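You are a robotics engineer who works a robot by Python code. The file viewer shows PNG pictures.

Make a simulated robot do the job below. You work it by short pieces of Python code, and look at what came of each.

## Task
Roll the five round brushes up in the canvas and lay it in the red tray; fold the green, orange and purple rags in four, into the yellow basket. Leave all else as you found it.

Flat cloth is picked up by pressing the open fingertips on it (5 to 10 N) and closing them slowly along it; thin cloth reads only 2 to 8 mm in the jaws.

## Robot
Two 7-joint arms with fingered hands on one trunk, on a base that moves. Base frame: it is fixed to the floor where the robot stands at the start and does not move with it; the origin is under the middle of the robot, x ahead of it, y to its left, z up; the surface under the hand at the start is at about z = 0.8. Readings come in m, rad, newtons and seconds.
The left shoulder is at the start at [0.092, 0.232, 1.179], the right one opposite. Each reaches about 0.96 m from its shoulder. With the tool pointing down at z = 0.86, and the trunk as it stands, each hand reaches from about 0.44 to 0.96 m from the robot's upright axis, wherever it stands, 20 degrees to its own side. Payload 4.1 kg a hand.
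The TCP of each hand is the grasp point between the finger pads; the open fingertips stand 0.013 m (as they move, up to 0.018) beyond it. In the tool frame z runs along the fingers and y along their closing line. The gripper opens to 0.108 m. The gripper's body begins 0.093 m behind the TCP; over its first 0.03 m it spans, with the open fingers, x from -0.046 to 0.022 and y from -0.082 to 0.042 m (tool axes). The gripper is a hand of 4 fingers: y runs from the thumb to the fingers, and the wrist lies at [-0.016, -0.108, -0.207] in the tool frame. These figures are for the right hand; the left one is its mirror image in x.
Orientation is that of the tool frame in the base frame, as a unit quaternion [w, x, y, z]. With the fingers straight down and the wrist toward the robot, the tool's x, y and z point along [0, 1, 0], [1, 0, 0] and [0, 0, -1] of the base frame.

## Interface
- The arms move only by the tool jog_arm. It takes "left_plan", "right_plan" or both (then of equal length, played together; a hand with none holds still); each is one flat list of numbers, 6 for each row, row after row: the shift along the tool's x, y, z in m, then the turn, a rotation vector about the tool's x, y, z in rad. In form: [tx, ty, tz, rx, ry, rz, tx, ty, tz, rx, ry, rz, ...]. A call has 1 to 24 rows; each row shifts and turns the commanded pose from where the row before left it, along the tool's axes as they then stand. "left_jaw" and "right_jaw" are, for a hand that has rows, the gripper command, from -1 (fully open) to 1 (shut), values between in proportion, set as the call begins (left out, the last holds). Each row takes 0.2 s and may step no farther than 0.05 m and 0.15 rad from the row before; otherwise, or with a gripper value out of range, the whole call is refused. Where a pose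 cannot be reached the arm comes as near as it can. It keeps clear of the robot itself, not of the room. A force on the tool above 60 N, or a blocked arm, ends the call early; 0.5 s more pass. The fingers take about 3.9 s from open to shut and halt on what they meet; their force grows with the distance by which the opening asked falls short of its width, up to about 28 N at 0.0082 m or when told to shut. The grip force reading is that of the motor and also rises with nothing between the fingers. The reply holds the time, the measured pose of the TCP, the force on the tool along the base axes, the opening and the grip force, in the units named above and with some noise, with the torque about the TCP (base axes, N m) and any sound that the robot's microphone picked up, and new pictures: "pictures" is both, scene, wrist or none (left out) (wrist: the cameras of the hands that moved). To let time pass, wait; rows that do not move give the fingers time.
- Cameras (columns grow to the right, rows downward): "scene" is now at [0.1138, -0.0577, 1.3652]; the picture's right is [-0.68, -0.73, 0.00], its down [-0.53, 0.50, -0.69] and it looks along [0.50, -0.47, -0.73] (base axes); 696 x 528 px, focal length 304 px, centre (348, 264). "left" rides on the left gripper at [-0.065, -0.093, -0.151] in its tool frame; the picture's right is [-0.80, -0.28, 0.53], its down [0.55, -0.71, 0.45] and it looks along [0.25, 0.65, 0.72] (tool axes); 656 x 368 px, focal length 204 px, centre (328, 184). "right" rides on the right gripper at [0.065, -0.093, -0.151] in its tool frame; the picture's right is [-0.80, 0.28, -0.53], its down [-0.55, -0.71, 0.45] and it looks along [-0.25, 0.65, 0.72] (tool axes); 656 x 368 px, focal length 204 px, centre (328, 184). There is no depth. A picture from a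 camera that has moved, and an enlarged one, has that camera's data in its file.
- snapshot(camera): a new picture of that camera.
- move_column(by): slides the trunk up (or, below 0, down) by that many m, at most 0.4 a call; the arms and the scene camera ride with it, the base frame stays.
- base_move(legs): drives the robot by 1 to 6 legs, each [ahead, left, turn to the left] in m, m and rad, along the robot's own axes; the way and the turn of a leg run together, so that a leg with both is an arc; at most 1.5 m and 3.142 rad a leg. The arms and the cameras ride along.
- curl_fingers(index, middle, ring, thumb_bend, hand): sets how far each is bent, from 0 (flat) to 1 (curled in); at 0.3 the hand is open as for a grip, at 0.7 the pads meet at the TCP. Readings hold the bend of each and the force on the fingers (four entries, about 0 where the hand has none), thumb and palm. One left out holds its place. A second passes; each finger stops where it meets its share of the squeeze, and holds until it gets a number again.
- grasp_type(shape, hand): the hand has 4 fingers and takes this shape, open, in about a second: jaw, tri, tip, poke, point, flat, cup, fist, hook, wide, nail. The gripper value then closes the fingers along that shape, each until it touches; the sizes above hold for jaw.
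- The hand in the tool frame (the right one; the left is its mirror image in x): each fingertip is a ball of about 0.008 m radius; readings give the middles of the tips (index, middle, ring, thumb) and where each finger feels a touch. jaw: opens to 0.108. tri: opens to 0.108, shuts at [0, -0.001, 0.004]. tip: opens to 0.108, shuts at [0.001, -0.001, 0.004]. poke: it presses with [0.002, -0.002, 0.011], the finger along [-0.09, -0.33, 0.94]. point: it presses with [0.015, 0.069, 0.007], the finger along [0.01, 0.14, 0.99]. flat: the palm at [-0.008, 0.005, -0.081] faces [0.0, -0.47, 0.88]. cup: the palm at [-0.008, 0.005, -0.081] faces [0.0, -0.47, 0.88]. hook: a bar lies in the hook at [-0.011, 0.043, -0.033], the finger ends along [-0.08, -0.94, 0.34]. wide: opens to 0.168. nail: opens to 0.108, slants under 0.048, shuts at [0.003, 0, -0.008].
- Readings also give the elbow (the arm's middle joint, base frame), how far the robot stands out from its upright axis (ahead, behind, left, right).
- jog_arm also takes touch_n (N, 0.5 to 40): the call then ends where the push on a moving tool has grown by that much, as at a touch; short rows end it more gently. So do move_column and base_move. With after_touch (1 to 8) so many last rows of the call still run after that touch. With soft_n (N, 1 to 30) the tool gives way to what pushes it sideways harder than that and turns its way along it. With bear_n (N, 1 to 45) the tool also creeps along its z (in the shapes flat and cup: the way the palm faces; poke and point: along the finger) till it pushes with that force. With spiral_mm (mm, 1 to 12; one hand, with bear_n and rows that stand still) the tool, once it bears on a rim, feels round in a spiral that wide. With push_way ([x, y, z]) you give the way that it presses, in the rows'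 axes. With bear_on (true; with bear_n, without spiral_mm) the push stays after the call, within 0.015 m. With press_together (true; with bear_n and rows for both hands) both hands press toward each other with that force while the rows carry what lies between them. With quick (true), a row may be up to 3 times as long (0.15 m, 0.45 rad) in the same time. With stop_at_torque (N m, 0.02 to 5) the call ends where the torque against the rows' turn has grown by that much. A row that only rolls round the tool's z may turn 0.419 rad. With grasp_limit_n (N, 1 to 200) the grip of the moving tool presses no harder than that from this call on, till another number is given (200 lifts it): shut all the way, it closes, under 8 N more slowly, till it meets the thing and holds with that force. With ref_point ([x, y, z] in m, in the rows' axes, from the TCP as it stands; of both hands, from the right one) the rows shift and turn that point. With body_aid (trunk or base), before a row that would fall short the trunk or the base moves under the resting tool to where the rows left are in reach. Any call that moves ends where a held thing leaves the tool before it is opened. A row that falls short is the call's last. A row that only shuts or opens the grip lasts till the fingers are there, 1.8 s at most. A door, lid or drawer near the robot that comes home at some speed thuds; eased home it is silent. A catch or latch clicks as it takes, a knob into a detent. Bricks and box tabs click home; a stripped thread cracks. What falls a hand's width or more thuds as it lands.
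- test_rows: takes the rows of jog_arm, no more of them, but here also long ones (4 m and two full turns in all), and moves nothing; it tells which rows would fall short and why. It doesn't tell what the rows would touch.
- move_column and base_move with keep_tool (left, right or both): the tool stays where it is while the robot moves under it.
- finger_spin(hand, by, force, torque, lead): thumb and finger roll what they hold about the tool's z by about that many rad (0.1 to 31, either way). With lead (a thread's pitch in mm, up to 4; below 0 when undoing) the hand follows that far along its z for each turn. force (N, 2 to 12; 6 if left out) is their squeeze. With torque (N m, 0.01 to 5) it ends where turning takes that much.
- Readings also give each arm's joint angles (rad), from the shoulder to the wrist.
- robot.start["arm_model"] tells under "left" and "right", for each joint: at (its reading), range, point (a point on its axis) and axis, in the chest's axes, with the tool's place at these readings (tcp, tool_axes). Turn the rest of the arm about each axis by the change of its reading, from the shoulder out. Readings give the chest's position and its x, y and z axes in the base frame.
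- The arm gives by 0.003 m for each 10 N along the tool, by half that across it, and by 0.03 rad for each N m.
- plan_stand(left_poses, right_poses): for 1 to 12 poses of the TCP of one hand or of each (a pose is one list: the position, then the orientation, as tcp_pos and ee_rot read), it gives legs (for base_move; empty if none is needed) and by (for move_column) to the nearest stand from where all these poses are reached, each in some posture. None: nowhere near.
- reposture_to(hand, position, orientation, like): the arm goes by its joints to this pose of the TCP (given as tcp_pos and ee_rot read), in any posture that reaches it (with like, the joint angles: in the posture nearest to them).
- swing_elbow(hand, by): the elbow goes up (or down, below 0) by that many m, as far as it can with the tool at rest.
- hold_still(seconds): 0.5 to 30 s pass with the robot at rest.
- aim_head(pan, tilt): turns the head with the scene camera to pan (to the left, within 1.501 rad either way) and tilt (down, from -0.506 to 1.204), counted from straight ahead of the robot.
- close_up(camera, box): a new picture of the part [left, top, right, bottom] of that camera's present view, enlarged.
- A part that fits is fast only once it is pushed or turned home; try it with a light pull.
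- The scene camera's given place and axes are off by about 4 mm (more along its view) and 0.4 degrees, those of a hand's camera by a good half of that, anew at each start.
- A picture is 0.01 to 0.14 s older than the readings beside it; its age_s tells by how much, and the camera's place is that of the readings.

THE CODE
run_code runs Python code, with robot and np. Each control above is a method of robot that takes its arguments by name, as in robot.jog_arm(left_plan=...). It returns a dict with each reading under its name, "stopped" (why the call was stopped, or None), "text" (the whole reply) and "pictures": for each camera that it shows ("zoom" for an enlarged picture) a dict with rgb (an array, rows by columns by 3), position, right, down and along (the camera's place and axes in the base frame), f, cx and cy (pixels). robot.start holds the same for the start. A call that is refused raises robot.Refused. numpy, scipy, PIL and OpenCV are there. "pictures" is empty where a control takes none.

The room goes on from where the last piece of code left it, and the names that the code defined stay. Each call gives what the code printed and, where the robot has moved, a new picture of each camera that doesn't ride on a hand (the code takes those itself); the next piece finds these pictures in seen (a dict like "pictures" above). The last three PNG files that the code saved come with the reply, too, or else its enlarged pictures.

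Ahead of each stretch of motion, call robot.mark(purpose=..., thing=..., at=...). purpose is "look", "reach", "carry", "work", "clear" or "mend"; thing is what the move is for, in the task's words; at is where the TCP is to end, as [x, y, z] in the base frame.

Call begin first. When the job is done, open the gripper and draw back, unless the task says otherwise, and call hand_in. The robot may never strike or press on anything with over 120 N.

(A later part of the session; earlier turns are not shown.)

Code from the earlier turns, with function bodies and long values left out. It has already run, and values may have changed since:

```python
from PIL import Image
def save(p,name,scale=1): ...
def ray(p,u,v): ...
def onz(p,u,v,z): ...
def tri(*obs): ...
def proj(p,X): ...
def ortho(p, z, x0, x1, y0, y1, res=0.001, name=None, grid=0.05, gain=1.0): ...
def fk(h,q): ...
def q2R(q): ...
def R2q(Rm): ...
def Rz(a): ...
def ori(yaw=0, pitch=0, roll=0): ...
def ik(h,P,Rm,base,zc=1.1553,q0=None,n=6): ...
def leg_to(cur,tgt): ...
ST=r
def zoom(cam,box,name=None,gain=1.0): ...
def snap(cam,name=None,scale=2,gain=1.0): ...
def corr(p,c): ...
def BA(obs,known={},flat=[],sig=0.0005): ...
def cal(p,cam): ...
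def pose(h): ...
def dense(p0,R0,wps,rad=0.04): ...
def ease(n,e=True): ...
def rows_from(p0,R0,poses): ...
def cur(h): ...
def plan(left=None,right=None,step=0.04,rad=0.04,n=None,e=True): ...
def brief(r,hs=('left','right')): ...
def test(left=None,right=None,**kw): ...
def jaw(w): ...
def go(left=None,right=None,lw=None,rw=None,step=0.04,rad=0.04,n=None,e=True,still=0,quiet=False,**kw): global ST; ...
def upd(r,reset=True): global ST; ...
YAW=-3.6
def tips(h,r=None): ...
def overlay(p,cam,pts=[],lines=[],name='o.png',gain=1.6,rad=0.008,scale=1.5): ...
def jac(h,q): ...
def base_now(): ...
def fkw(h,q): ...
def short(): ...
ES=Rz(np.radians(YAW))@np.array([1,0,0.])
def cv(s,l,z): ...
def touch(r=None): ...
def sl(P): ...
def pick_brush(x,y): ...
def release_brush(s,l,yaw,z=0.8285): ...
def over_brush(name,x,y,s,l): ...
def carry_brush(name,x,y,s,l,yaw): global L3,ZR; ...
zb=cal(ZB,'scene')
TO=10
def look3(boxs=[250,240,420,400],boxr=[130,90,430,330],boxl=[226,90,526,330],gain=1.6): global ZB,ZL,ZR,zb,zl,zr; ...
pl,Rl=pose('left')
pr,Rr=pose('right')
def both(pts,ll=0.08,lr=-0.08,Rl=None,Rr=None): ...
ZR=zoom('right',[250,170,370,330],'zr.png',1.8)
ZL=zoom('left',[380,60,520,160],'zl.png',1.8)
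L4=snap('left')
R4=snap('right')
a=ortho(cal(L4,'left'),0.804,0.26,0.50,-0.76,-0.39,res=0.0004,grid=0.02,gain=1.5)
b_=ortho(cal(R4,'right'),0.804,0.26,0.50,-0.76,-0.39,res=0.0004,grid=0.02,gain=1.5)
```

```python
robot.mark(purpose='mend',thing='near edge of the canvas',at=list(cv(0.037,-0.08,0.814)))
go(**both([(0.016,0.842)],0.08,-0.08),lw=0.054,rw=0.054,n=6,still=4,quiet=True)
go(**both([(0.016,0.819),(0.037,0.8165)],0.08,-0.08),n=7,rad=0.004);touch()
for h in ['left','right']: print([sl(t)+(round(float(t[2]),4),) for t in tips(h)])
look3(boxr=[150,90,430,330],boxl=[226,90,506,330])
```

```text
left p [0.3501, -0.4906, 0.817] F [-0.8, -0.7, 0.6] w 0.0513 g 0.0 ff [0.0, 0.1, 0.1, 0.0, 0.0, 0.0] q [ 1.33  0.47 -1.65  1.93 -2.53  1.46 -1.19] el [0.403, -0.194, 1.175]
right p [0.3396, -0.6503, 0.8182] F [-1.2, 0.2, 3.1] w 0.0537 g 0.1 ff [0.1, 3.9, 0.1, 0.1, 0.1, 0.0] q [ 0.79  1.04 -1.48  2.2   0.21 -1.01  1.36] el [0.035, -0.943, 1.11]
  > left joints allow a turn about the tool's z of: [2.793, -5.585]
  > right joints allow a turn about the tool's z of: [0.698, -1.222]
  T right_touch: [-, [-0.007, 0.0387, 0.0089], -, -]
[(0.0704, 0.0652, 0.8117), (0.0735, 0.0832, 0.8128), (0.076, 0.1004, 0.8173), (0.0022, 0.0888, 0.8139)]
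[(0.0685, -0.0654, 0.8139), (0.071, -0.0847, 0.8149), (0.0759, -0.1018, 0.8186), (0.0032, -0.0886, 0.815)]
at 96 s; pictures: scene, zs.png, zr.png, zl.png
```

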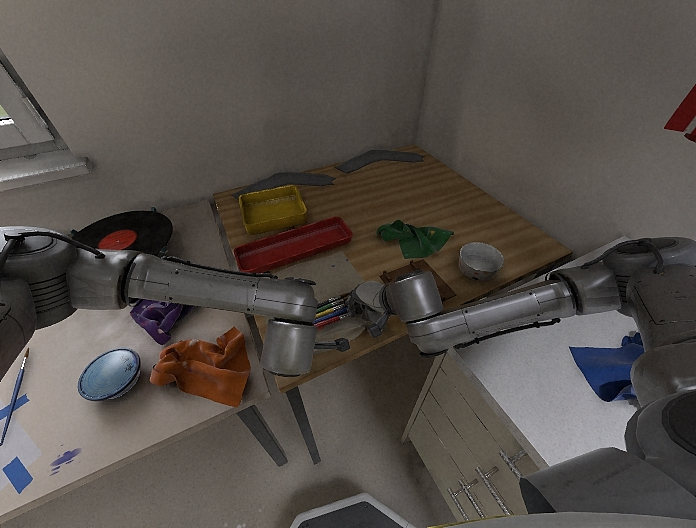

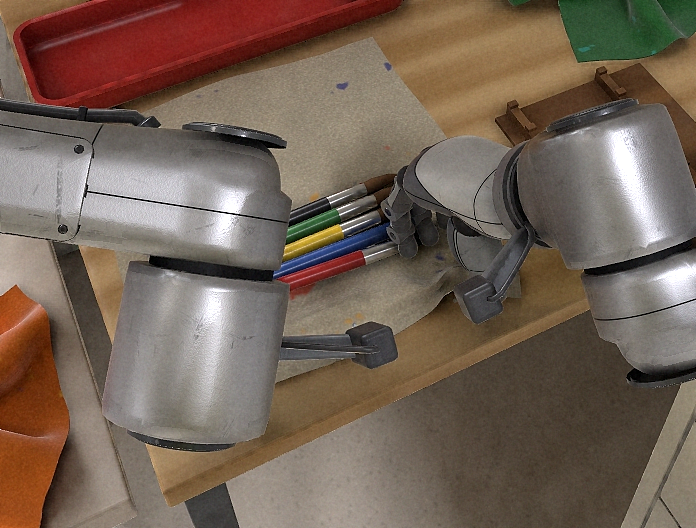

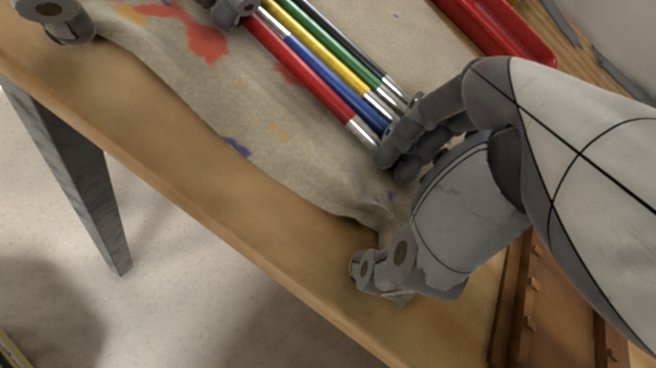

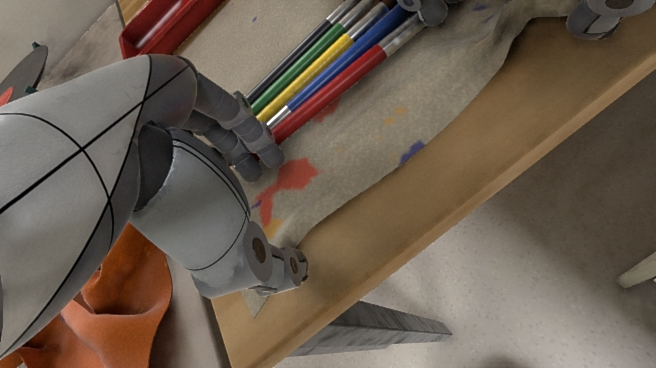

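```python
robot.mark(purpose='work',thing='pinch the near edge of the canvas',at=list(cv(0.055,-0.08,0.813)))
go(left=[cv(0.036,0.08,0.815)],right=[cv(0.032,-0.081,0.816)],n=1,quiet=True)
go(left=[cv(0.036,0.08,0.815)],right=[cv(0.032,-0.081,0.816)],n=4,bear_n=8);touch()
for h in ['left','right']: print([sl(t)+(round(float(t[2]),4),) for t in tips(h)])
pl,Rl=pose('left');pr,Rr=pose('right')
go(left=[pl+ES*0.02],right=[pr+ES*0.022],lw=0,rw=0,n=9,e=False,still=4,bear_n=8,grasp_limit_n=25);touch()
print(ST['left_fingertips'],ST['right_fingertips'])
look3(boxr=[200,130,400,310],boxl=[256,130,456,310])
```

```text
left p [0.3492, -0.4905, 0.8131] F [0.2, 2.4, 9.3] w 0.0537 g 0.1 ff [0.0, 0.1, 0.0, 0.0, 4.4, 0.0] q [ 1.32  0.47 -1.65  1.93 -2.54  1.46 -1.18] el [0.402, -0.195, 1.172]
right p [0.3349, -0.6503, 0.8134] F [0.3, 0.0, 0.2] w 0.0543 g 0.0 ff [0.0, 0.1, 0.0, 0.0, 0.0, 0.1] q [ 0.77  1.04 -1.48  2.2   0.19 -1.    1.36] el [0.031, -0.943, 1.106]
  > left joints allow a turn about the tool's z of: [2.793, -5.585]
  > right joints allow a turn about the tool's z of: [0.873, -1.222]
  T left_touch: [-, -, -, [0.0, -0.0401, 0.0136]]
[(0.0682, 0.0663, 0.8097), (0.0713, 0.0832, 0.8095), (0.0751, 0.1005, 0.8135), (0.0016, 0.0893, 0.8096)]
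[(0.064, -0.0666, 0.8085), (0.0685, -0.0838, 0.8091), (0.0712, -0.1021, 0.8138), (-0.0015, -0.0889, 0.8102)]
left p [0.3686, -0.4928, 0.8133] F [-0.3, -3.2, 7.0] w 0.0 g 25.0 ff [0.0, 0.1, 0.1, 0.1, 0.0, 0.0] q [ 1.33  0.48 -1.65  1.88 -2.52  1.41 -1.23] el [0.404, -0.189, 1.177]
right p [0.3566, -0.6508, 0.8144] F [-0.9, 4.4, 7.6] w 0.0 g 25.4 ff [0.0, 0.0, 0.0, 0.0, 3.1, 0.1] q [ 0.81  1.01 -1.47  2.14  0.25 -0.98  1.34] el [0.046, -0.937, 1.108]
  > left joints allow a turn about the tool's z of: [2.793, -5.585]
  > right joints allow a turn about the tool's z of: [0.698, -1.222]
  T right_touch: [-, -, -, [0.004, -0.0156, 0.0139]]
[[-0.0112, 0.0001, 0.004], [0.0098, 0.0025, 0.0039], [0.027, 0.0001, -0.0003], [-0.0008, -0.0089, 0.0027]] [[0.0105, 0.0006, 0.0046], [-0.0089, 0.0025, 0.0053], [-0.0281, -0.0013, 0.0001], [0.0007, -0.0112, 0.005]]
at 102 s; pictures: scene, zs.png, zr.png, zl.png
```

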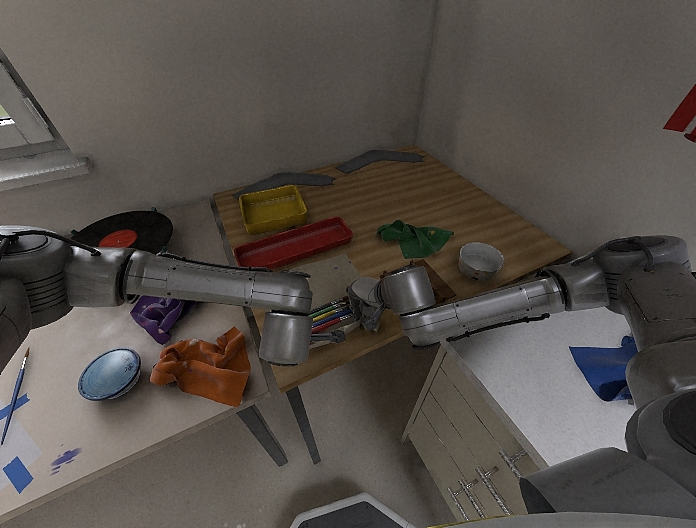

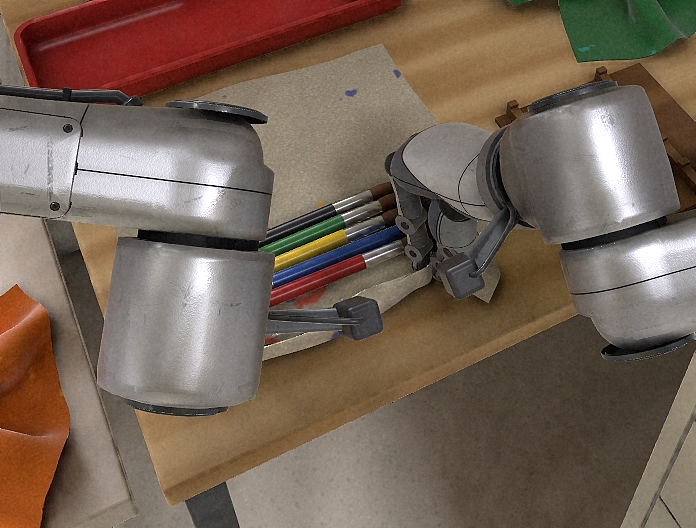

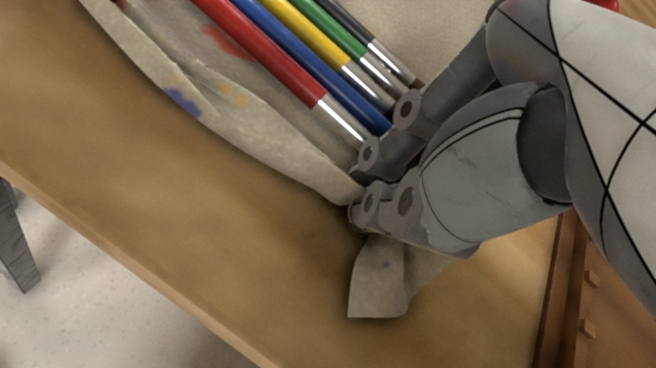

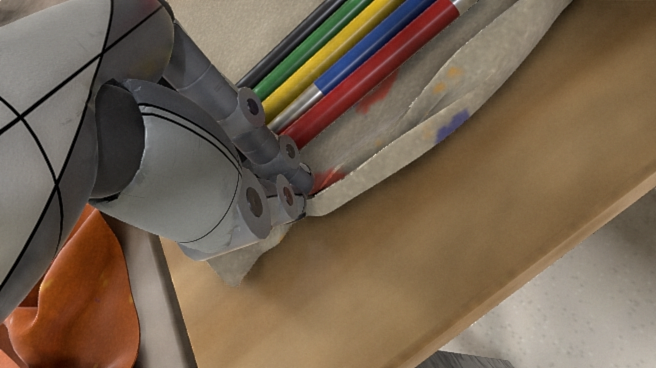

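```python
def zat(cam,X,half=0.05,name=None,gain=1.8):
    p=cal(robot.snapshot(camera=cam)['pictures'][cam],cam);u=proj(p,X);d=(np.array(X)-p['position'])@p['along'];w=half*p['f']/d
    H,W=p['rgb'].shape[:2];hh=w*H/W
    x0=np.clip(u[0]-w,0,max(0,W-2*w));y0=np.clip(u[1]-hh,0,max(0,H-2*hh))
    return cal(zoom(cam,[x0,y0,min(W,x0+2*w),min(H,y0+2*hh)],name,gain),cam)
a=zat('left',pose('right')[0],0.065,'zl.png',2.0);b_=zat('right',pose('left')[0],0.065,'zr.png',2.0);c=zat('scene',pose('right')[0],0.07,'zs.png',2.0)
```

```text
at 102 s; pictures: zl.png, zr.png, zs.png
```

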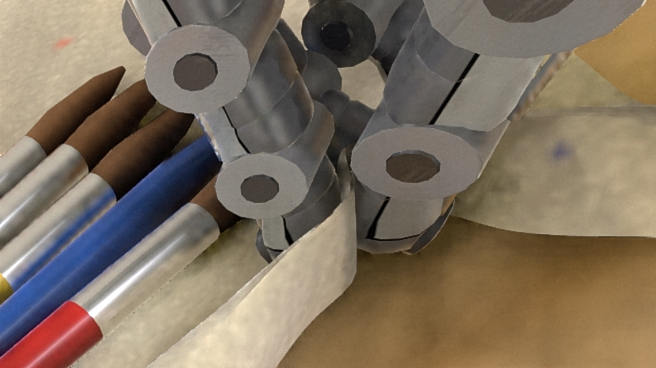

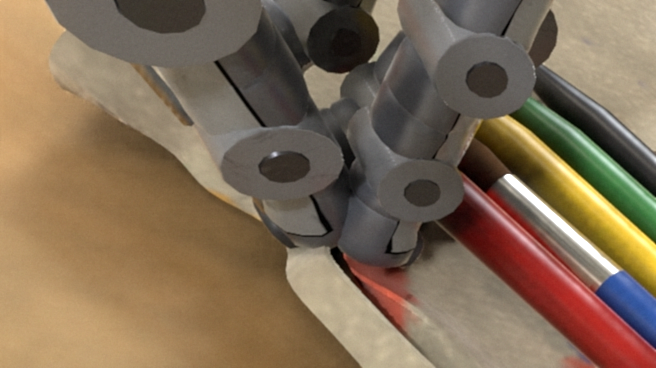

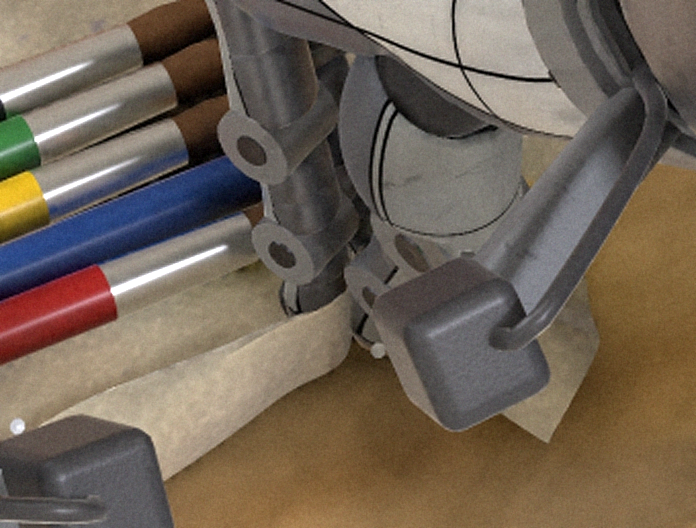

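```python
robot.mark(purpose='work',thing='lead the canvas edge over the brushes',at=list(cv(0.06,-0.08,0.836)))
pl,Rl=pose('left');pr,Rr=pose('right')
go(left=[pl+[0.003,0,0.022]],right=[pr+[0.003,0,0.022]],n=4)
print(ST['left_fingertips'],ST['right_fingertips'])
a=zat('left',pose('right')[0],0.09,'zl.png',2.0);b_=zat('right',pose('left')[0],0.09,'zr.png',2.0);c=zoom('left',[226,90,506,330],'zs.png',1.8)
```

```text
left p [0.3722, -0.4916, 0.8321] F [-0.4, 0.7, -1.4] w 0.0 g 19.4 ff [0.0, 0.0, 0.0, 0.1, 0.0, 0.0] q [ 1.36  0.51 -1.63  1.91 -2.49  1.42 -1.23] el [0.407, -0.186, 1.192]
right p [0.3597, -0.6519, 0.8329] F [0.8, 1.9, -1.1] w 0.0 g 24.8 ff [0.0, 0.0, 0.1, 0.0, 0.0, 0.0] q [ 0.83  1.03 -1.46  2.18  0.29 -1.01  1.33] el [0.048, -0.941, 1.119]
  > left joints allow a turn about the tool's z of: [2.793, -5.585]
  > right joints allow a turn about the tool's z of: [0.698, -1.222]
[[-0.0104, 0.0034, 0.005], [0.0098, 0.0017, 0.0031], [0.0269, 0.0031, -0.0001], [-0.0017, -0.0044, 0.0018]] [[0.0087, 0.0019, 0.0035], [-0.0089, 0.0025, 0.0053], [-0.0281, -0.0013, 0.0001], [0.0011, -0.0094, 0.003]]
at 103 s; pictures: scene, zl.png, zr.png, zs.png
```

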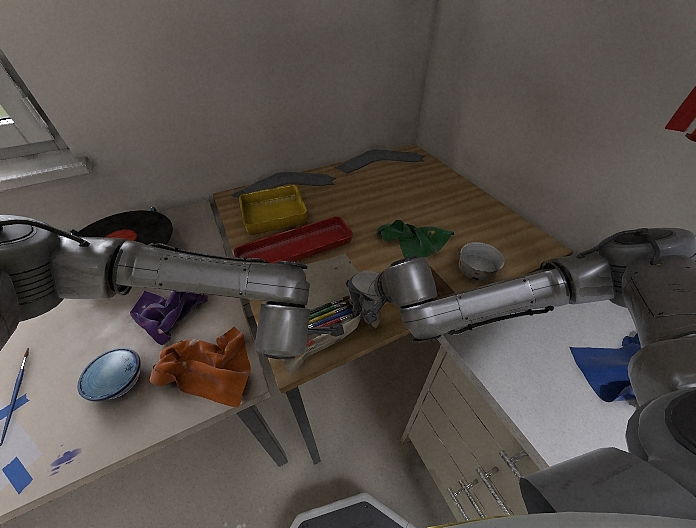

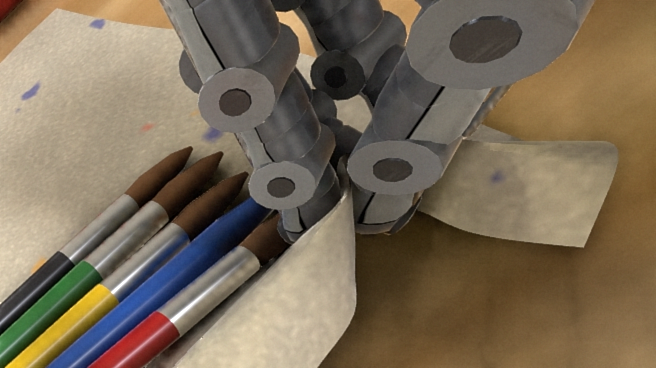

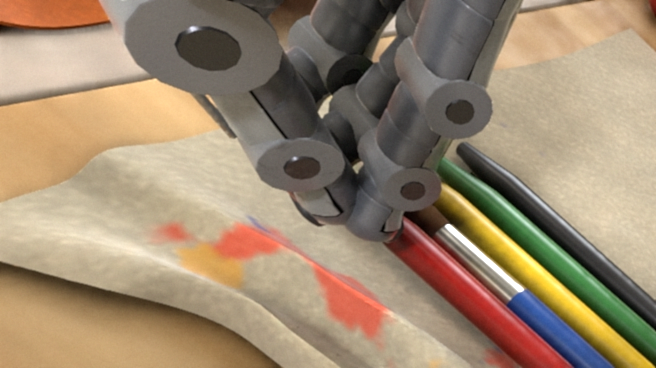

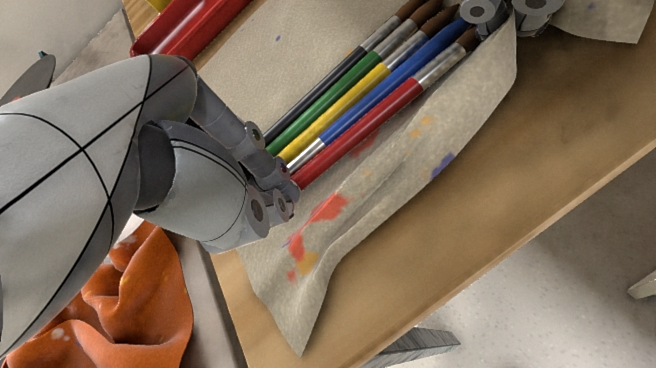

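```python
brief(ST)
zr=zat('right',[0.335,-0.50,0.81],0.09,'zr.png',1.9)
zl=zat('left',[0.335,-0.52,0.81],0.10,'zl.png',1.9)
L4=snap('left');R4=snap('right')
a=ortho(cal(L4,'left'),0.806,0.26,0.50,-0.76,-0.39,res=0.0004,grid=0.02,gain=1.5)
b_=ortho(cal(R4,'right'),0.806,0.26,0.50,-0.76,-0.39,res=0.0004,grid=0.02,gain=1.5)
Image.fromarray(np.vstack([a,b_])).save('o.png')
```

```text
left p [0.3722, -0.4916, 0.8321] F [-0.4, 0.7, -1.4] w 0.0 g 19.4 ff [0.0, 0.0, 0.0, 0.1, 0.0, 0.0] q [ 1.36  0.51 -1.63  1.91 -2.49  1.42 -1.23] el [0.407, -0.186, 1.192]
right p [0.3597, -0.6519, 0.8329] F [0.8, 1.9, -1.1] w 0.0 g 24.8 ff [0.0, 0.0, 0.1, 0.0, 0.0, 0.0] q [ 0.83  1.03 -1.46  2.18  0.29 -1.01  1.33] el [0.048, -0.941, 1.119]
  > left joints allow a turn about the tool's z of: [2.793, -5.585]
  > right joints allow a turn about the tool's z of: [0.698, -1.222]
at 103 s; pictures: zr.png, zl.png, o.png
```

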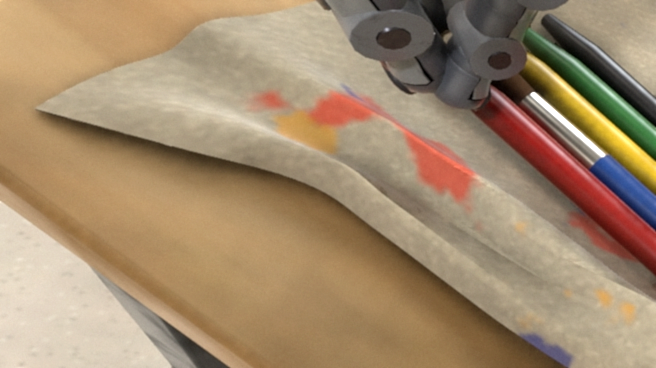

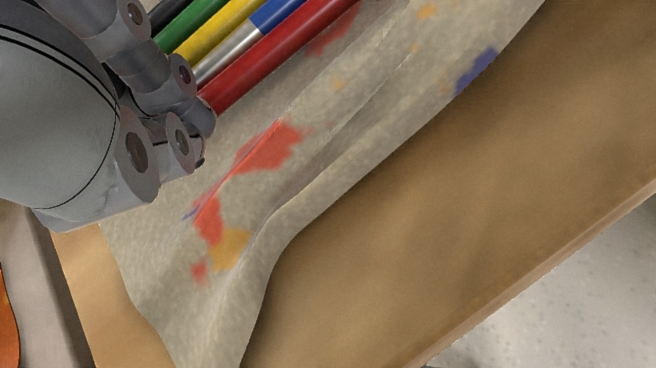

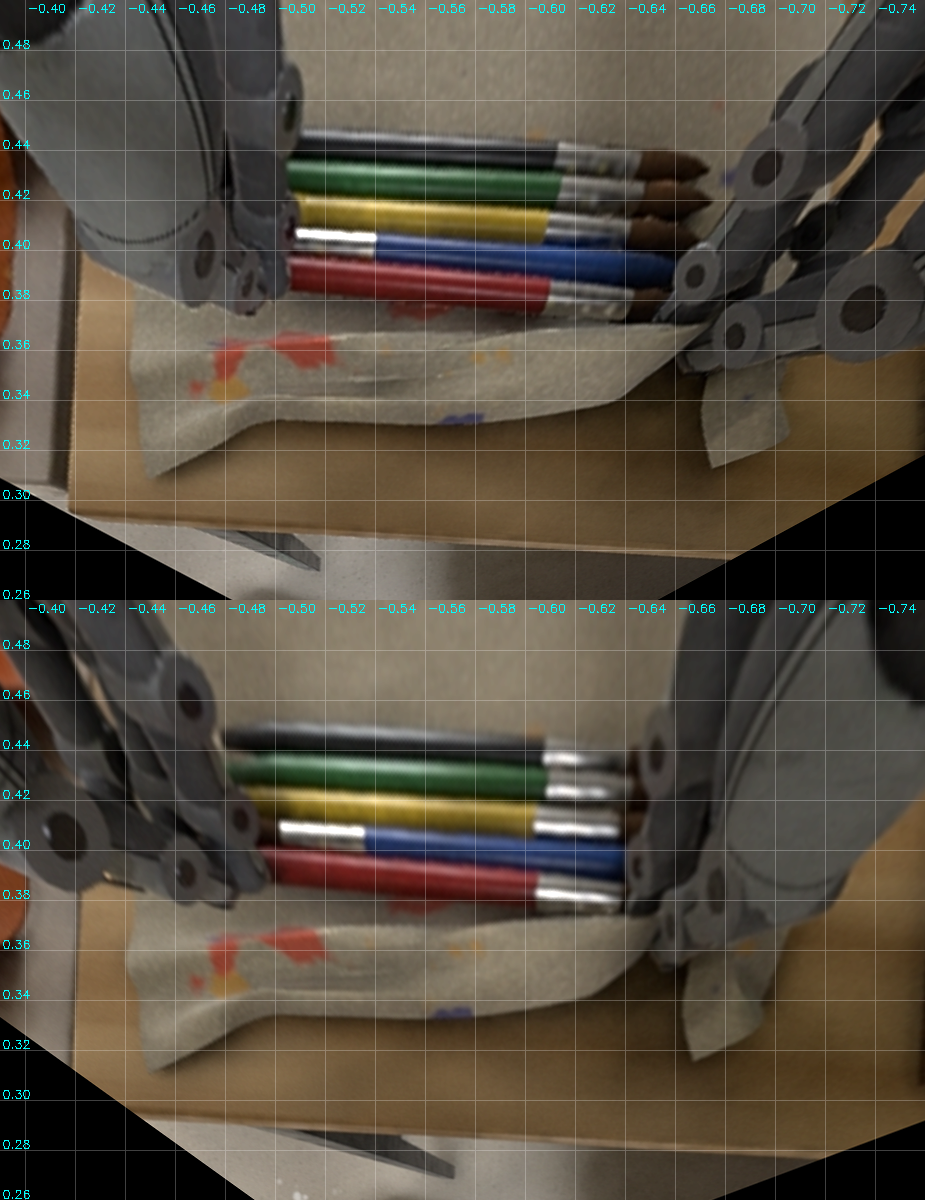

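```python
for nm,A,B in [('ridge r',(474,176),(280,119)),('ridge blue',(350,92),(187,217)),('splotch low',(466,201),(303,135)),('notch',(322,190),(288,243)),('blue edge',(521,334),(456,95)),('orange',(336,152),(250,234))]:
    X,e=tri((zr,)+A,(zl,)+B);print(nm,X,sl(X),e)
```

```text
ridge r [ 0.3578 -0.523   0.8202] (0.0469, 0.0481) [0.0005, 0.0005]
ridge blue [ 0.3643 -0.4743  0.8045] (0.0503, 0.097) [0.0009, 0.0009]
splotch low [ 0.353  -0.5246  0.8129] (0.0421, 0.0461) [0.0012, 0.0012]
notch [ 0.3331 -0.4981  0.8068] (0.0206, 0.0713) [0.001, 0.001]
blue edge [ 0.3289 -0.5642  0.8147] (0.0206, 0.0051) [0.0012, 0.0012]
orange [ 0.3445 -0.4897  0.8055] (0.0315, 0.0805) [0.0015, 0.0015]
at 103 s; pictures: none, as the robot has not moved
```

```python
robot.mark(purpose='mend',thing='near edge of the canvas',at=list(cv(0.046,0.058,0.814)))
pr,Rr=pose('right')
wl=[(cv(0.046,0.058,0.845),ori(YAW-6))];wr=[(pr,ori(YAW+TO,0,10))]
test(left=wl,right=wr)
go(left=wl,right=wr,lw=0.026,n=5,still=1,quiet=True)
go(left=[cv(0.0455,0.058,0.816)],n=4);touch()
print([sl(t)+(round(float(t[2]),4),) for t in tips('left')])
b_=zat('right',pose('left')[0],0.07,'zr.png',2.0)
```

```text
2 every row is in reach
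left fingertips at the last pose, as now bent (base frame): [[0.363, -0.521, 0.837], [0.361, -0.502, 0.84], [0.367, -0.486, 0.842], [0.356, -0.513, 0.841]]
right fingertips at the last pose, as now bent (base frame): [[0.359, -0.643, 0.827], [0.362, -0.661, 0.823], [0.362, -0.68, 0.825], [0.35, -0.652, 0.826]]
left p [0.3571, -0.5114, 0.8145] F [-2.6, 0.0, 3.1] w 0.0267 g 0.1 ff [0.0, 3.5, 0.1, 0.0, 0.1, 0.1] q [ 1.34  0.41 -1.63  1.84 -2.49  1.48 -1.17] el [0.399, -0.216, 1.171]
  > left joints allow a turn about the tool's z of: [2.967, -0.873]
  T left_touch: [-, [0.01, 0.0335, 0.0028], -, -]
[(0.0651, 0.0478, 0.8085), (0.0654, 0.0663, 0.8121), (0.0694, 0.0835, 0.8142), (0.0241, 0.063, 0.811)]
at 106 s; pictures: scene, zr.png
```

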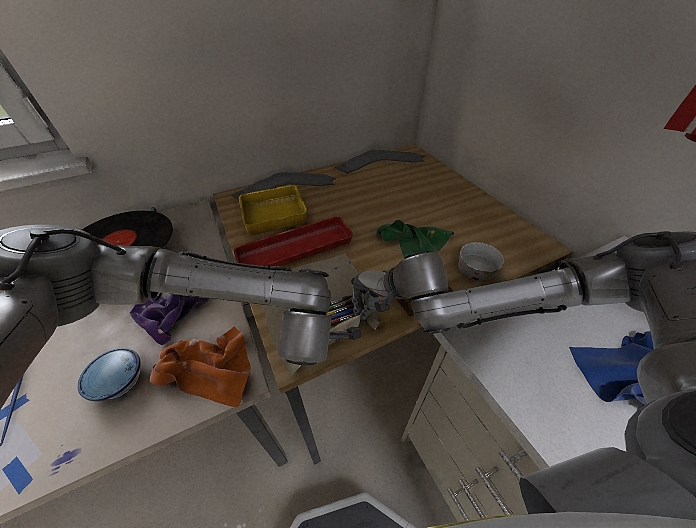

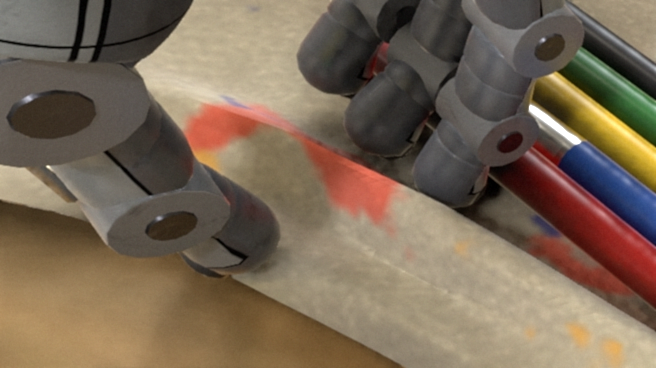

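```python
robot.mark(purpose='work',thing='pinch the near edge of the canvas',at=list(cv(0.044,0.058,0.814)))
go(left=[cv(0.044,0.058,0.8145)],lw=0,n=3,still=5,bear_n=6,grasp_limit_n=25);touch()
print(ST['left_fingertips'])
b_=zat('right',pose('left')[0],0.06,'zr.png',2.0);a=zat('left',pose('right')[0],0.07,'zl.png',2.0)
```

```text
left p [0.3562, -0.5123, 0.8137] F [-0.4, -0.7, 6.9] w 0.0 g 25.5 ff [0.3, 0.1, 0.0, 0.0, 0.0, 0.0] q [ 1.34  0.41 -1.63  1.85 -2.5   1.48 -1.16] el [0.399, -0.215, 1.17]
  > left joints allow a turn about the tool's z of: [2.967, -0.873]
[[-0.0101, 0.0056, 0.0053], [0.0134, -0.0011, 0.0037], [0.027, -0.0009, 0.0003], [-0.0021, -0.0056, 0.0039]]
at 111 s; pictures: scene, zr.png, zl.png
```

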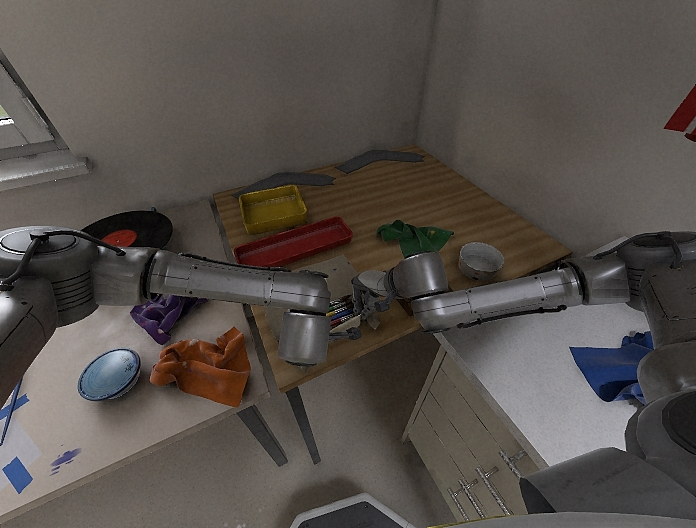

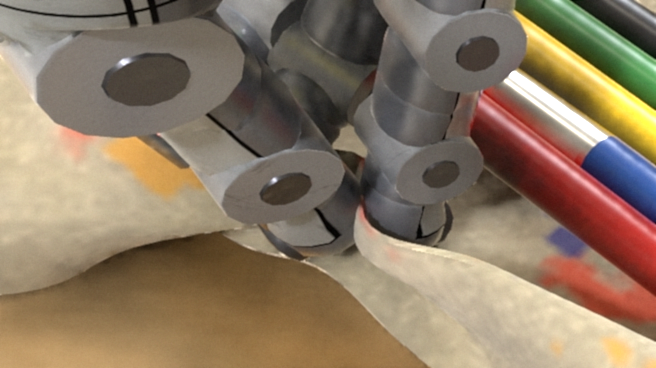

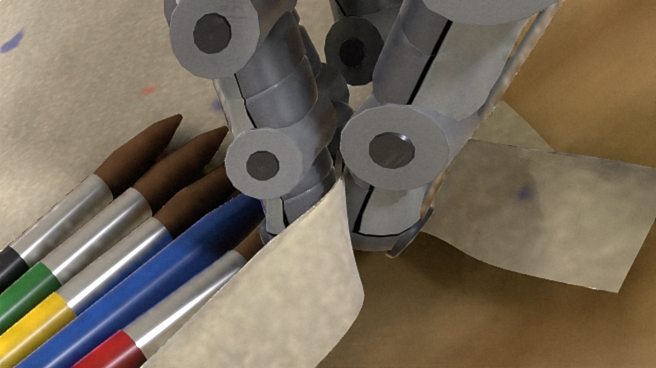

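```python
robot.mark(purpose='work',thing='lead the canvas edge over the brushes',at=list(cv(0.055,0.058,0.834)))
go(left=[cv(0.047,0.058,0.828),(cv(0.055,0.06,0.834),ori(YAW-8,0,-5))],right=[(cv(0.056,-0.08,0.835),ori(YAW+8,0,5))],n=5)
print(ST['left_fingertips'])
b_=zat('right',pose('left')[0],0.10,'zr.png',2.0);a=zat('left',pose('right')[0],0.10,'zl.png',2.0)
```

```text
left p [0.3663, -0.5113, 0.8316] F [-0.1, 0.7, -0.3] w 0.0 g 24.4 ff [0.1, 0.1, 0.0, 0.0, 0.0, 0.0] q [ 1.34  0.49 -1.61  1.9  -2.5   1.39 -1.17] el [0.405, -0.188, 1.183]
right p [0.3587, -0.6524, 0.8318] F [-0.5, -0.2, -1.1] w 0.0 g 24.7 ff [0.1, 0.0, 0.1, 0.1, 0.0, 0.0] q [ 0.79  1.05 -1.41  2.17  0.31 -0.94  1.36] el [0.035, -0.945, 1.116]
  > left joints allow a turn about the tool's z of: [2.967, -5.585]
  > right joints allow a turn about the tool's z of: [0.873, -4.538]
[[-0.0101, 0.006, 0.0056], [0.0134, -0.0011, 0.0037], [0.027, -0.0009, 0.0003], [-0.0016, -0.0047, 0.0031]]
at 112 s; pictures: scene, zr.png, zl.png
```

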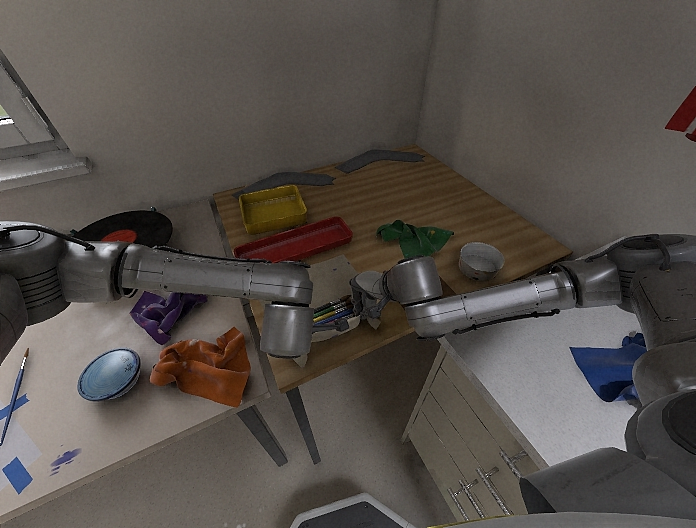

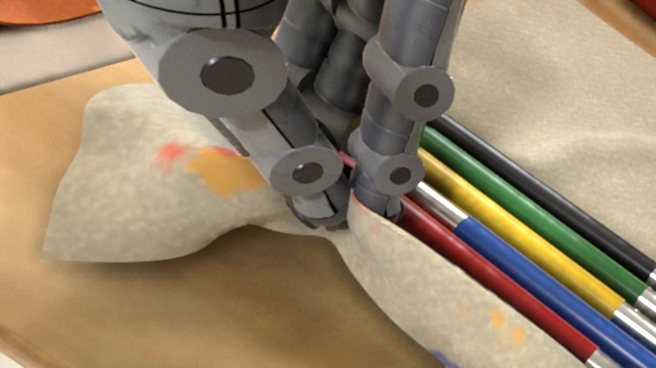

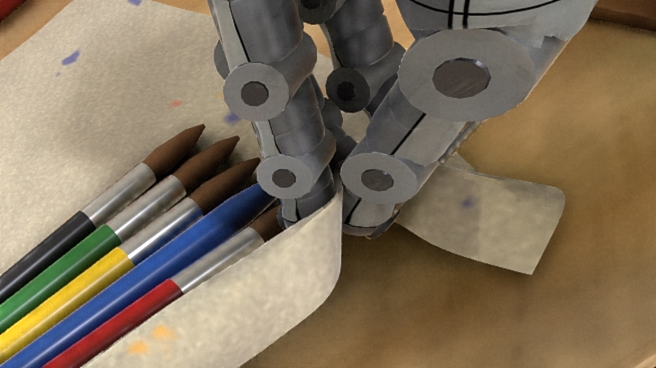

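```python
robot.mark(purpose='work',thing='lead the canvas edge over the brushes',at=list(cv(0.15,-0.078,0.835)))
go(left=[cv(0.08,0.061,0.839),cv(0.15,0.062,0.836)],right=[cv(0.08,-0.08,0.839),cv(0.15,-0.079,0.836)],n=11,rad=0.012)
look3(boxr=[150,60,430,300],boxl=[226,60,506,300])
```

```text
left p [0.4616, -0.515, 0.8331] F [-1.4, 0.8, 2.0] w 0.0 g 25.7 ff [0.0, 0.0, 0.0, 0.0, 0.0, 0.0] q [ 1.37  0.56 -1.6   1.67 -2.43  1.17 -1.36] el [0.409, -0.169, 1.199]
right p [0.4525, -0.6568, 0.8329] F [-1.3, 0.1, -2.2] w 0.0 g 25.3 ff [0.0, 0.0, 0.0, 0.0, 0.1, 0.1] q [ 0.96  0.93 -1.44  1.92  0.49 -0.84  1.27] el [0.097, -0.918, 1.127]
  > left joints allow a turn about the tool's z of: [2.618, -5.585]
  > right joints allow a turn about the tool's z of: [0.698, -0.698]
at 115 s; pictures: scene, zs.png, zr.png, zl.png
```

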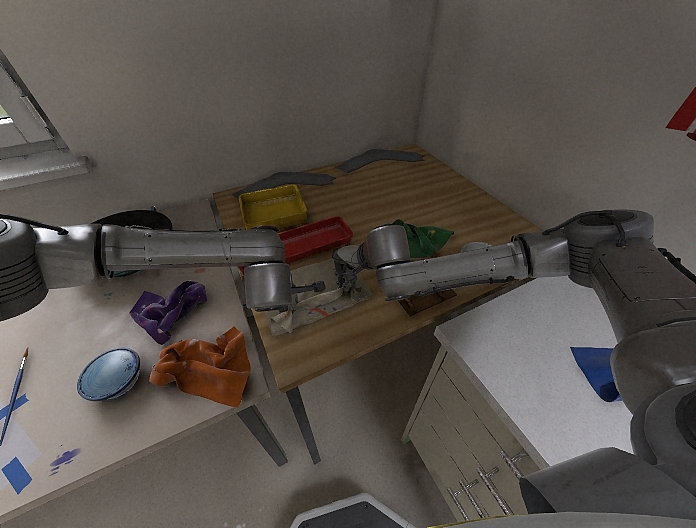

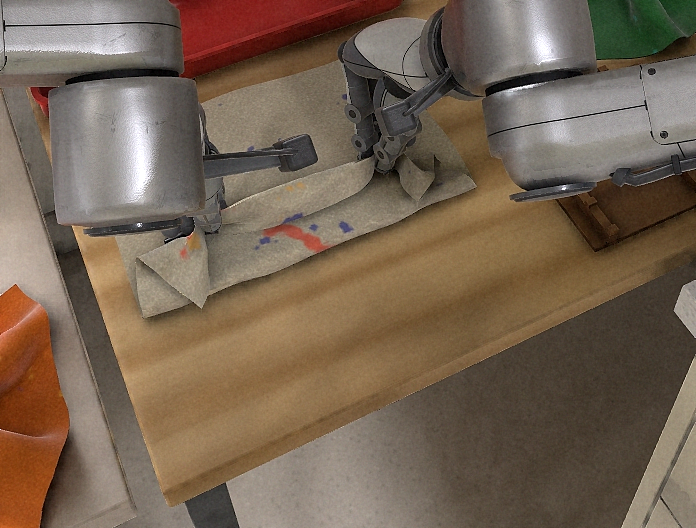

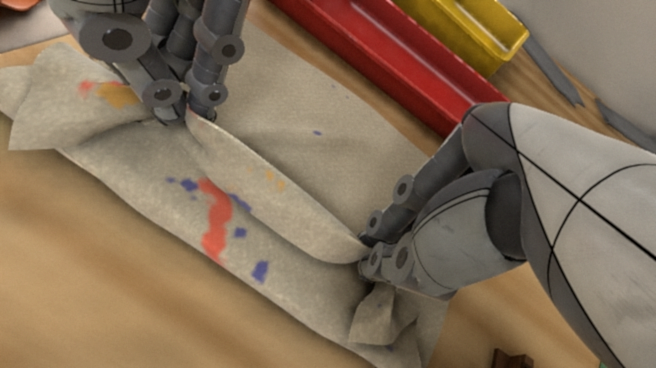

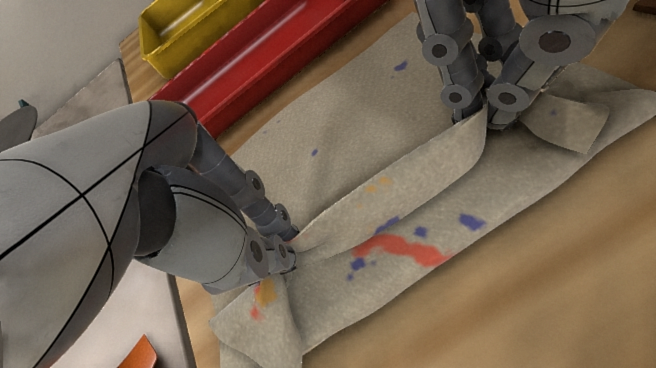

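```python
for nm,A,B,C in [('red stripe low',(226,268),(452,257),(329,250)),('blue1',(261,271),(471,221),(345,228)),('blue2',(240,232),(422,232),(314,227)),('blue3',(189,185),(358,264),(265,241)),('far spot',(317,133),(314,152),None)]:
    X,e=tri(*([(zr,)+A,(zl,)+B]+([(zb,)+C] if C else [])));print(nm,X,sl(X),e)
L4=snap('left');R4=snap('right');S4=zoom('scene',[240,235,400,355])
a=ortho(cal(L4,'left'),0.812,0.36,0.65,-0.77,-0.40,res=0.0005,grid=0.02,gain=1.5)
b_=ortho(cal(R4,'right'),0.812,0.36,0.65,-0.77,-0.40,res=0.0005,grid=0.02,gain=1.5)
c=ortho(cal(S4,'scene'),0.812,0.36,0.65,-0.77,-0.40,res=0.0005,grid=0.02,gain=1.5)
Image.fromarray(np.vstack([np.hstack([a,b_]),np.hstack([c,c*0])])).save('o.png')
```

```text
red stripe low [ 0.4078 -0.5891  0.8044] (0.1009, -0.0148) [0.0015, 0.0011, 0.0007]
blue1 [ 0.4117 -0.6057  0.8172] (0.1059, -0.0312) [0.0013, 0.0006, 0.0008]
blue2 [ 0.4222 -0.5849  0.8199] (0.115, -0.0097) [0.0014, 0.0009, 0.0006]
blue3 [ 0.431  -0.5481  0.8171] (0.1215, 0.0276) [0.0011, 0.0006, 0.0005]
far spot [ 0.5245 -0.5779  0.8093] (0.2167, 0.0037) [0.0, 0.0]
at 115 s; pictures: o.png
```

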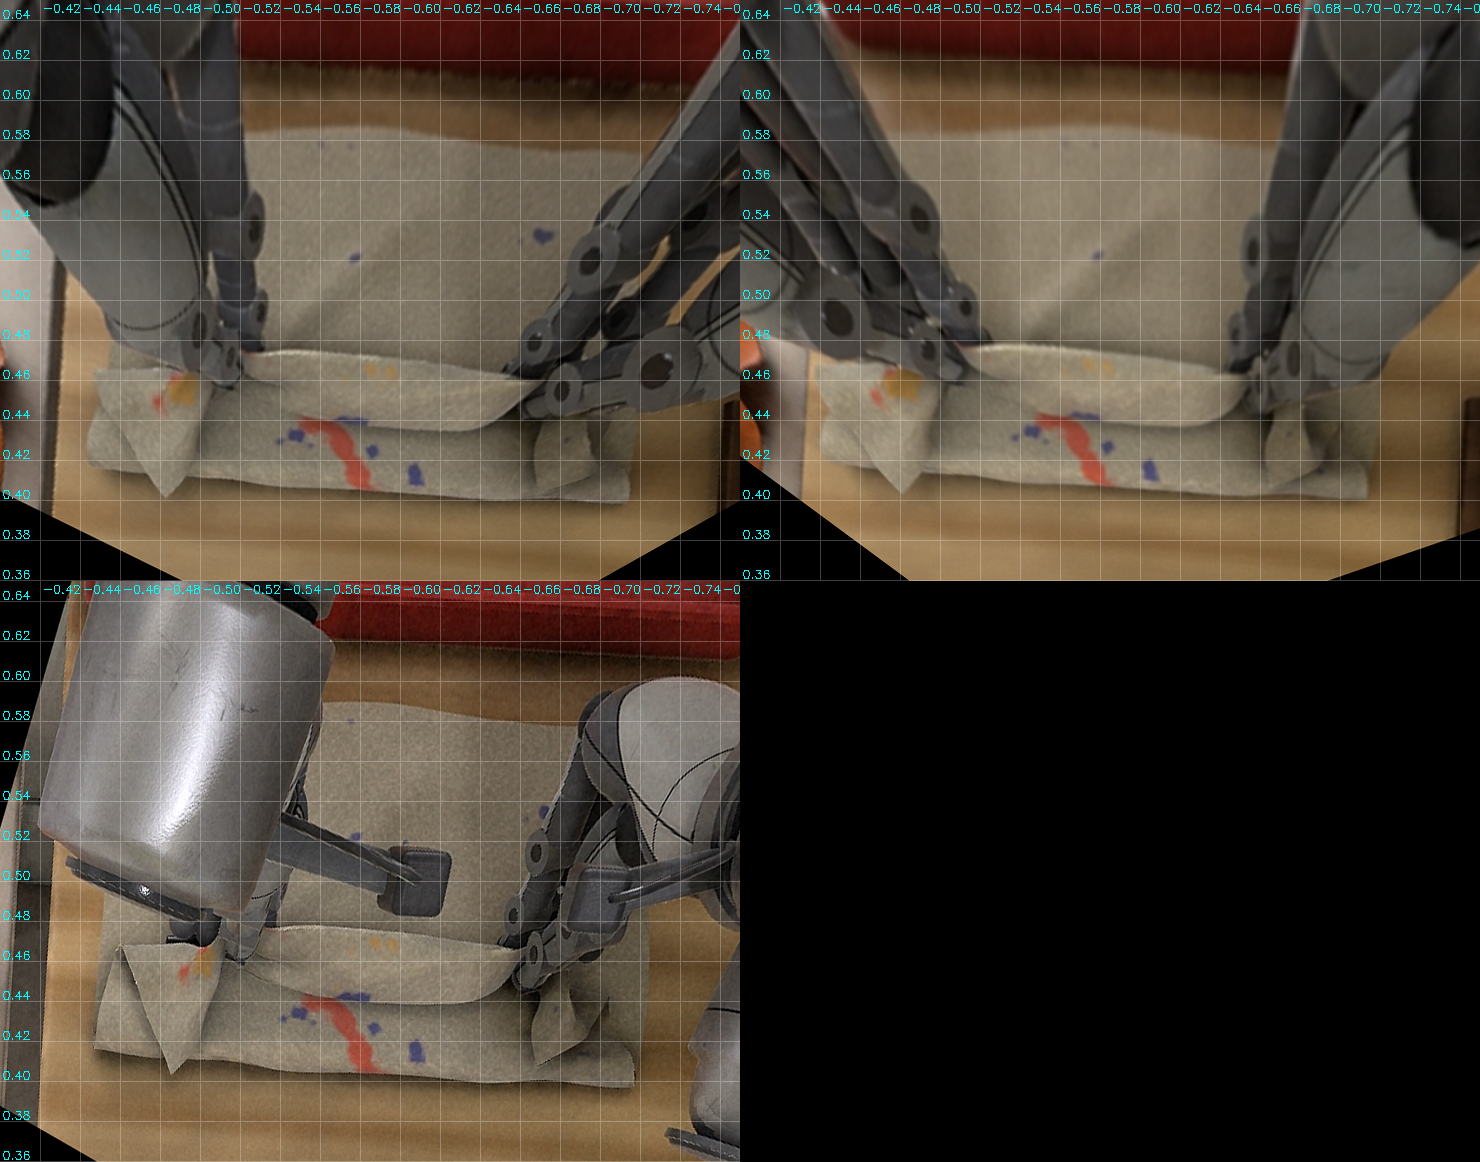

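```python
go(left=[cv(0.172,0.062,0.833)],right=[cv(0.172,-0.079,0.833)],n=4,quiet=True)
robot.mark(purpose='clear',thing='canvas edge',at=list(cv(0.15,-0.07,0.85)))
go(left=[cv(0.175,0.062,0.833)],right=[cv(0.175,-0.079,0.833)],lw=0.078,rw=0.078,n=2,quiet=True)
go(left=[cv(0.177,0.062,0.846),(cv(0.152,0.06,0.856),ori(YAW-8,0,-8))],right=[cv(0.177,-0.079,0.846),(cv(0.152,-0.062,0.856),ori(YAW+8,0,8))],n=8,rad=0.01,still=3)
def views(x0=0.36,x1=0.65,y0=-0.77,y1=-0.40,z=0.812,res=0.0005,box=[240,235,400,355]):
    global L4,R4,S4
    L4=cal(snap('left'),'left');R4=cal(snap('right'),'right');S4=cal(zoom('scene',box),'scene')
    ims=[ortho(p,z,x0,x1,y0,y1,res=res,grid=0.02,gain=1.5) for p in (L4,R4)]
    Image.fromarray(np.hstack(ims)).save('o.png')
ZR=zoom('right',[150,80,430,320],'zr.png',1.6);ZL=zoom('left',[226,80,506,320],'zl.png',1.6);zr,zl=cal(ZR,'right'),cal(ZL,'left')
views()
```

```text
left p [0.4639, -0.5163, 0.8534] F [0.5, -0.4, -0.8] w 0.0757 g 0.1 ff [0.1, 0.0, 0.0, 0.1, 0.0, 0.0] q [ 1.38  0.6  -1.57  1.71 -2.41  1.15 -1.36] el [0.411, -0.156, 1.21]
right p [0.4563, -0.6398, 0.8523] F [0.4, 0.6, -0.1] w 0.0767 g 0.1 ff [0.1, 0.1, 0.0, 0.0, 0.0, 0.1] q [ 0.97  0.93 -1.4   1.94  0.55 -0.85  1.27] el [0.102, -0.916, 1.132]
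  > left joints allow a turn about the tool's z of: [2.793, -5.76]
  > right joints allow a turn about the tool's z of: [0.698, -0.698]
at 121 s; pictures: scene, zr.png, zl.png, o.png
```

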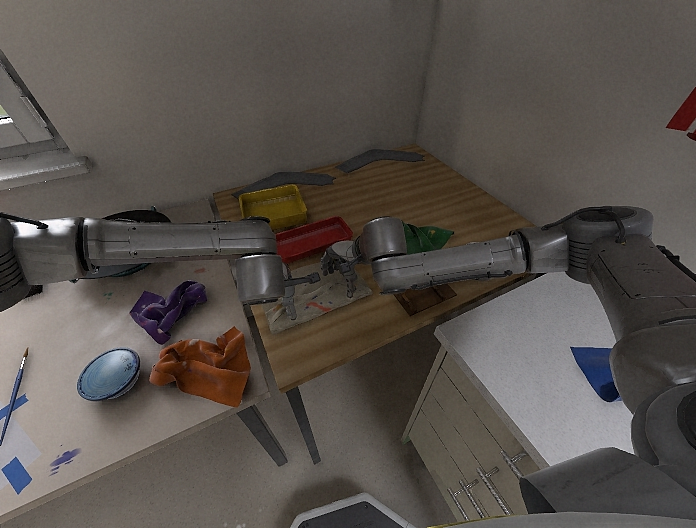

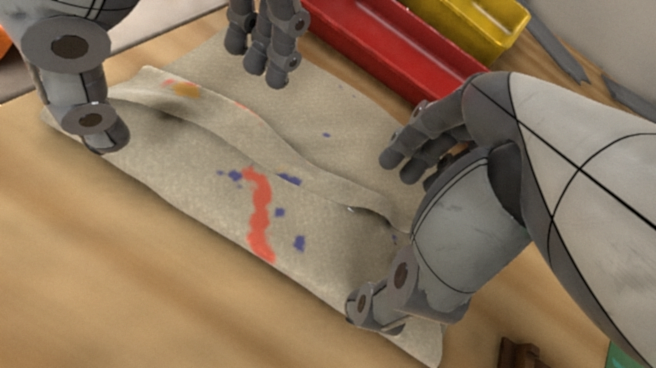

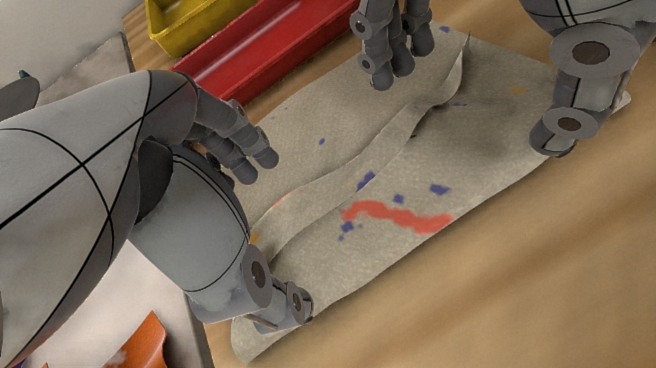

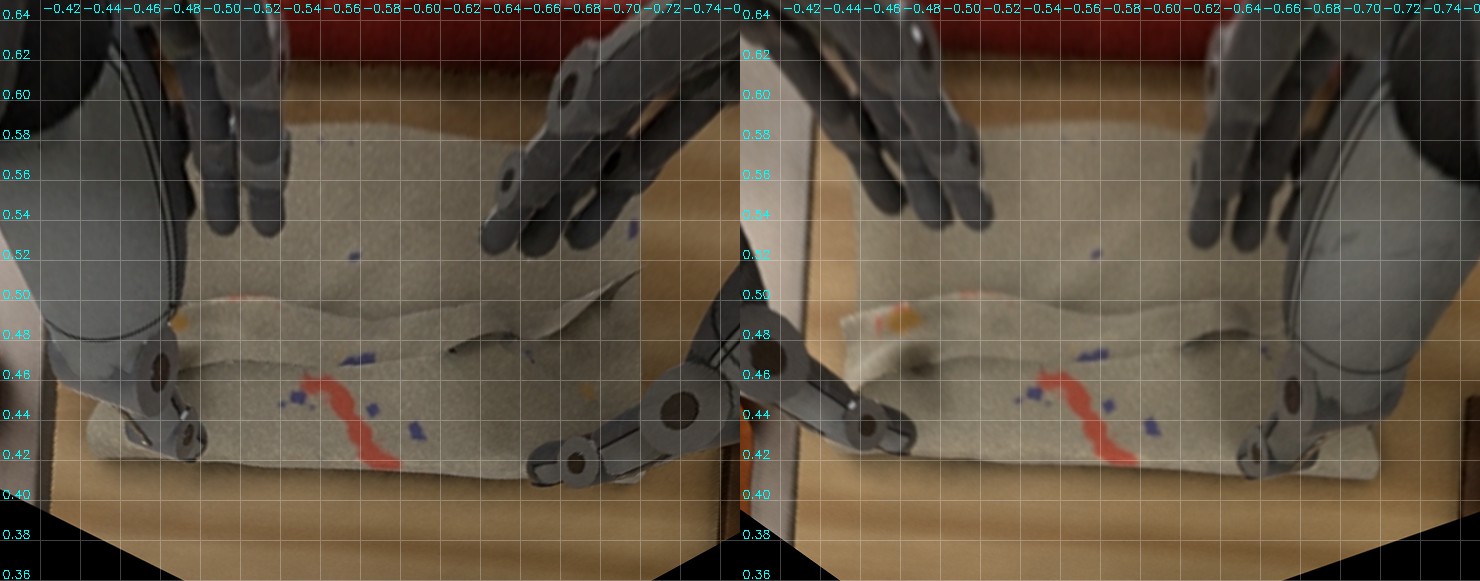

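```python
zr=zat('right',[0.475,-0.61,0.815],0.05,'zr.png',1.9);zl=zat('left',[0.475,-0.62,0.815],0.06,'zl.png',1.9);zb=zat('scene',[0.47,-0.58,0.815],0.12,'zs.png',1.9)
```

```text
at 121 s; pictures: zr.png, zl.png, zs.png
```

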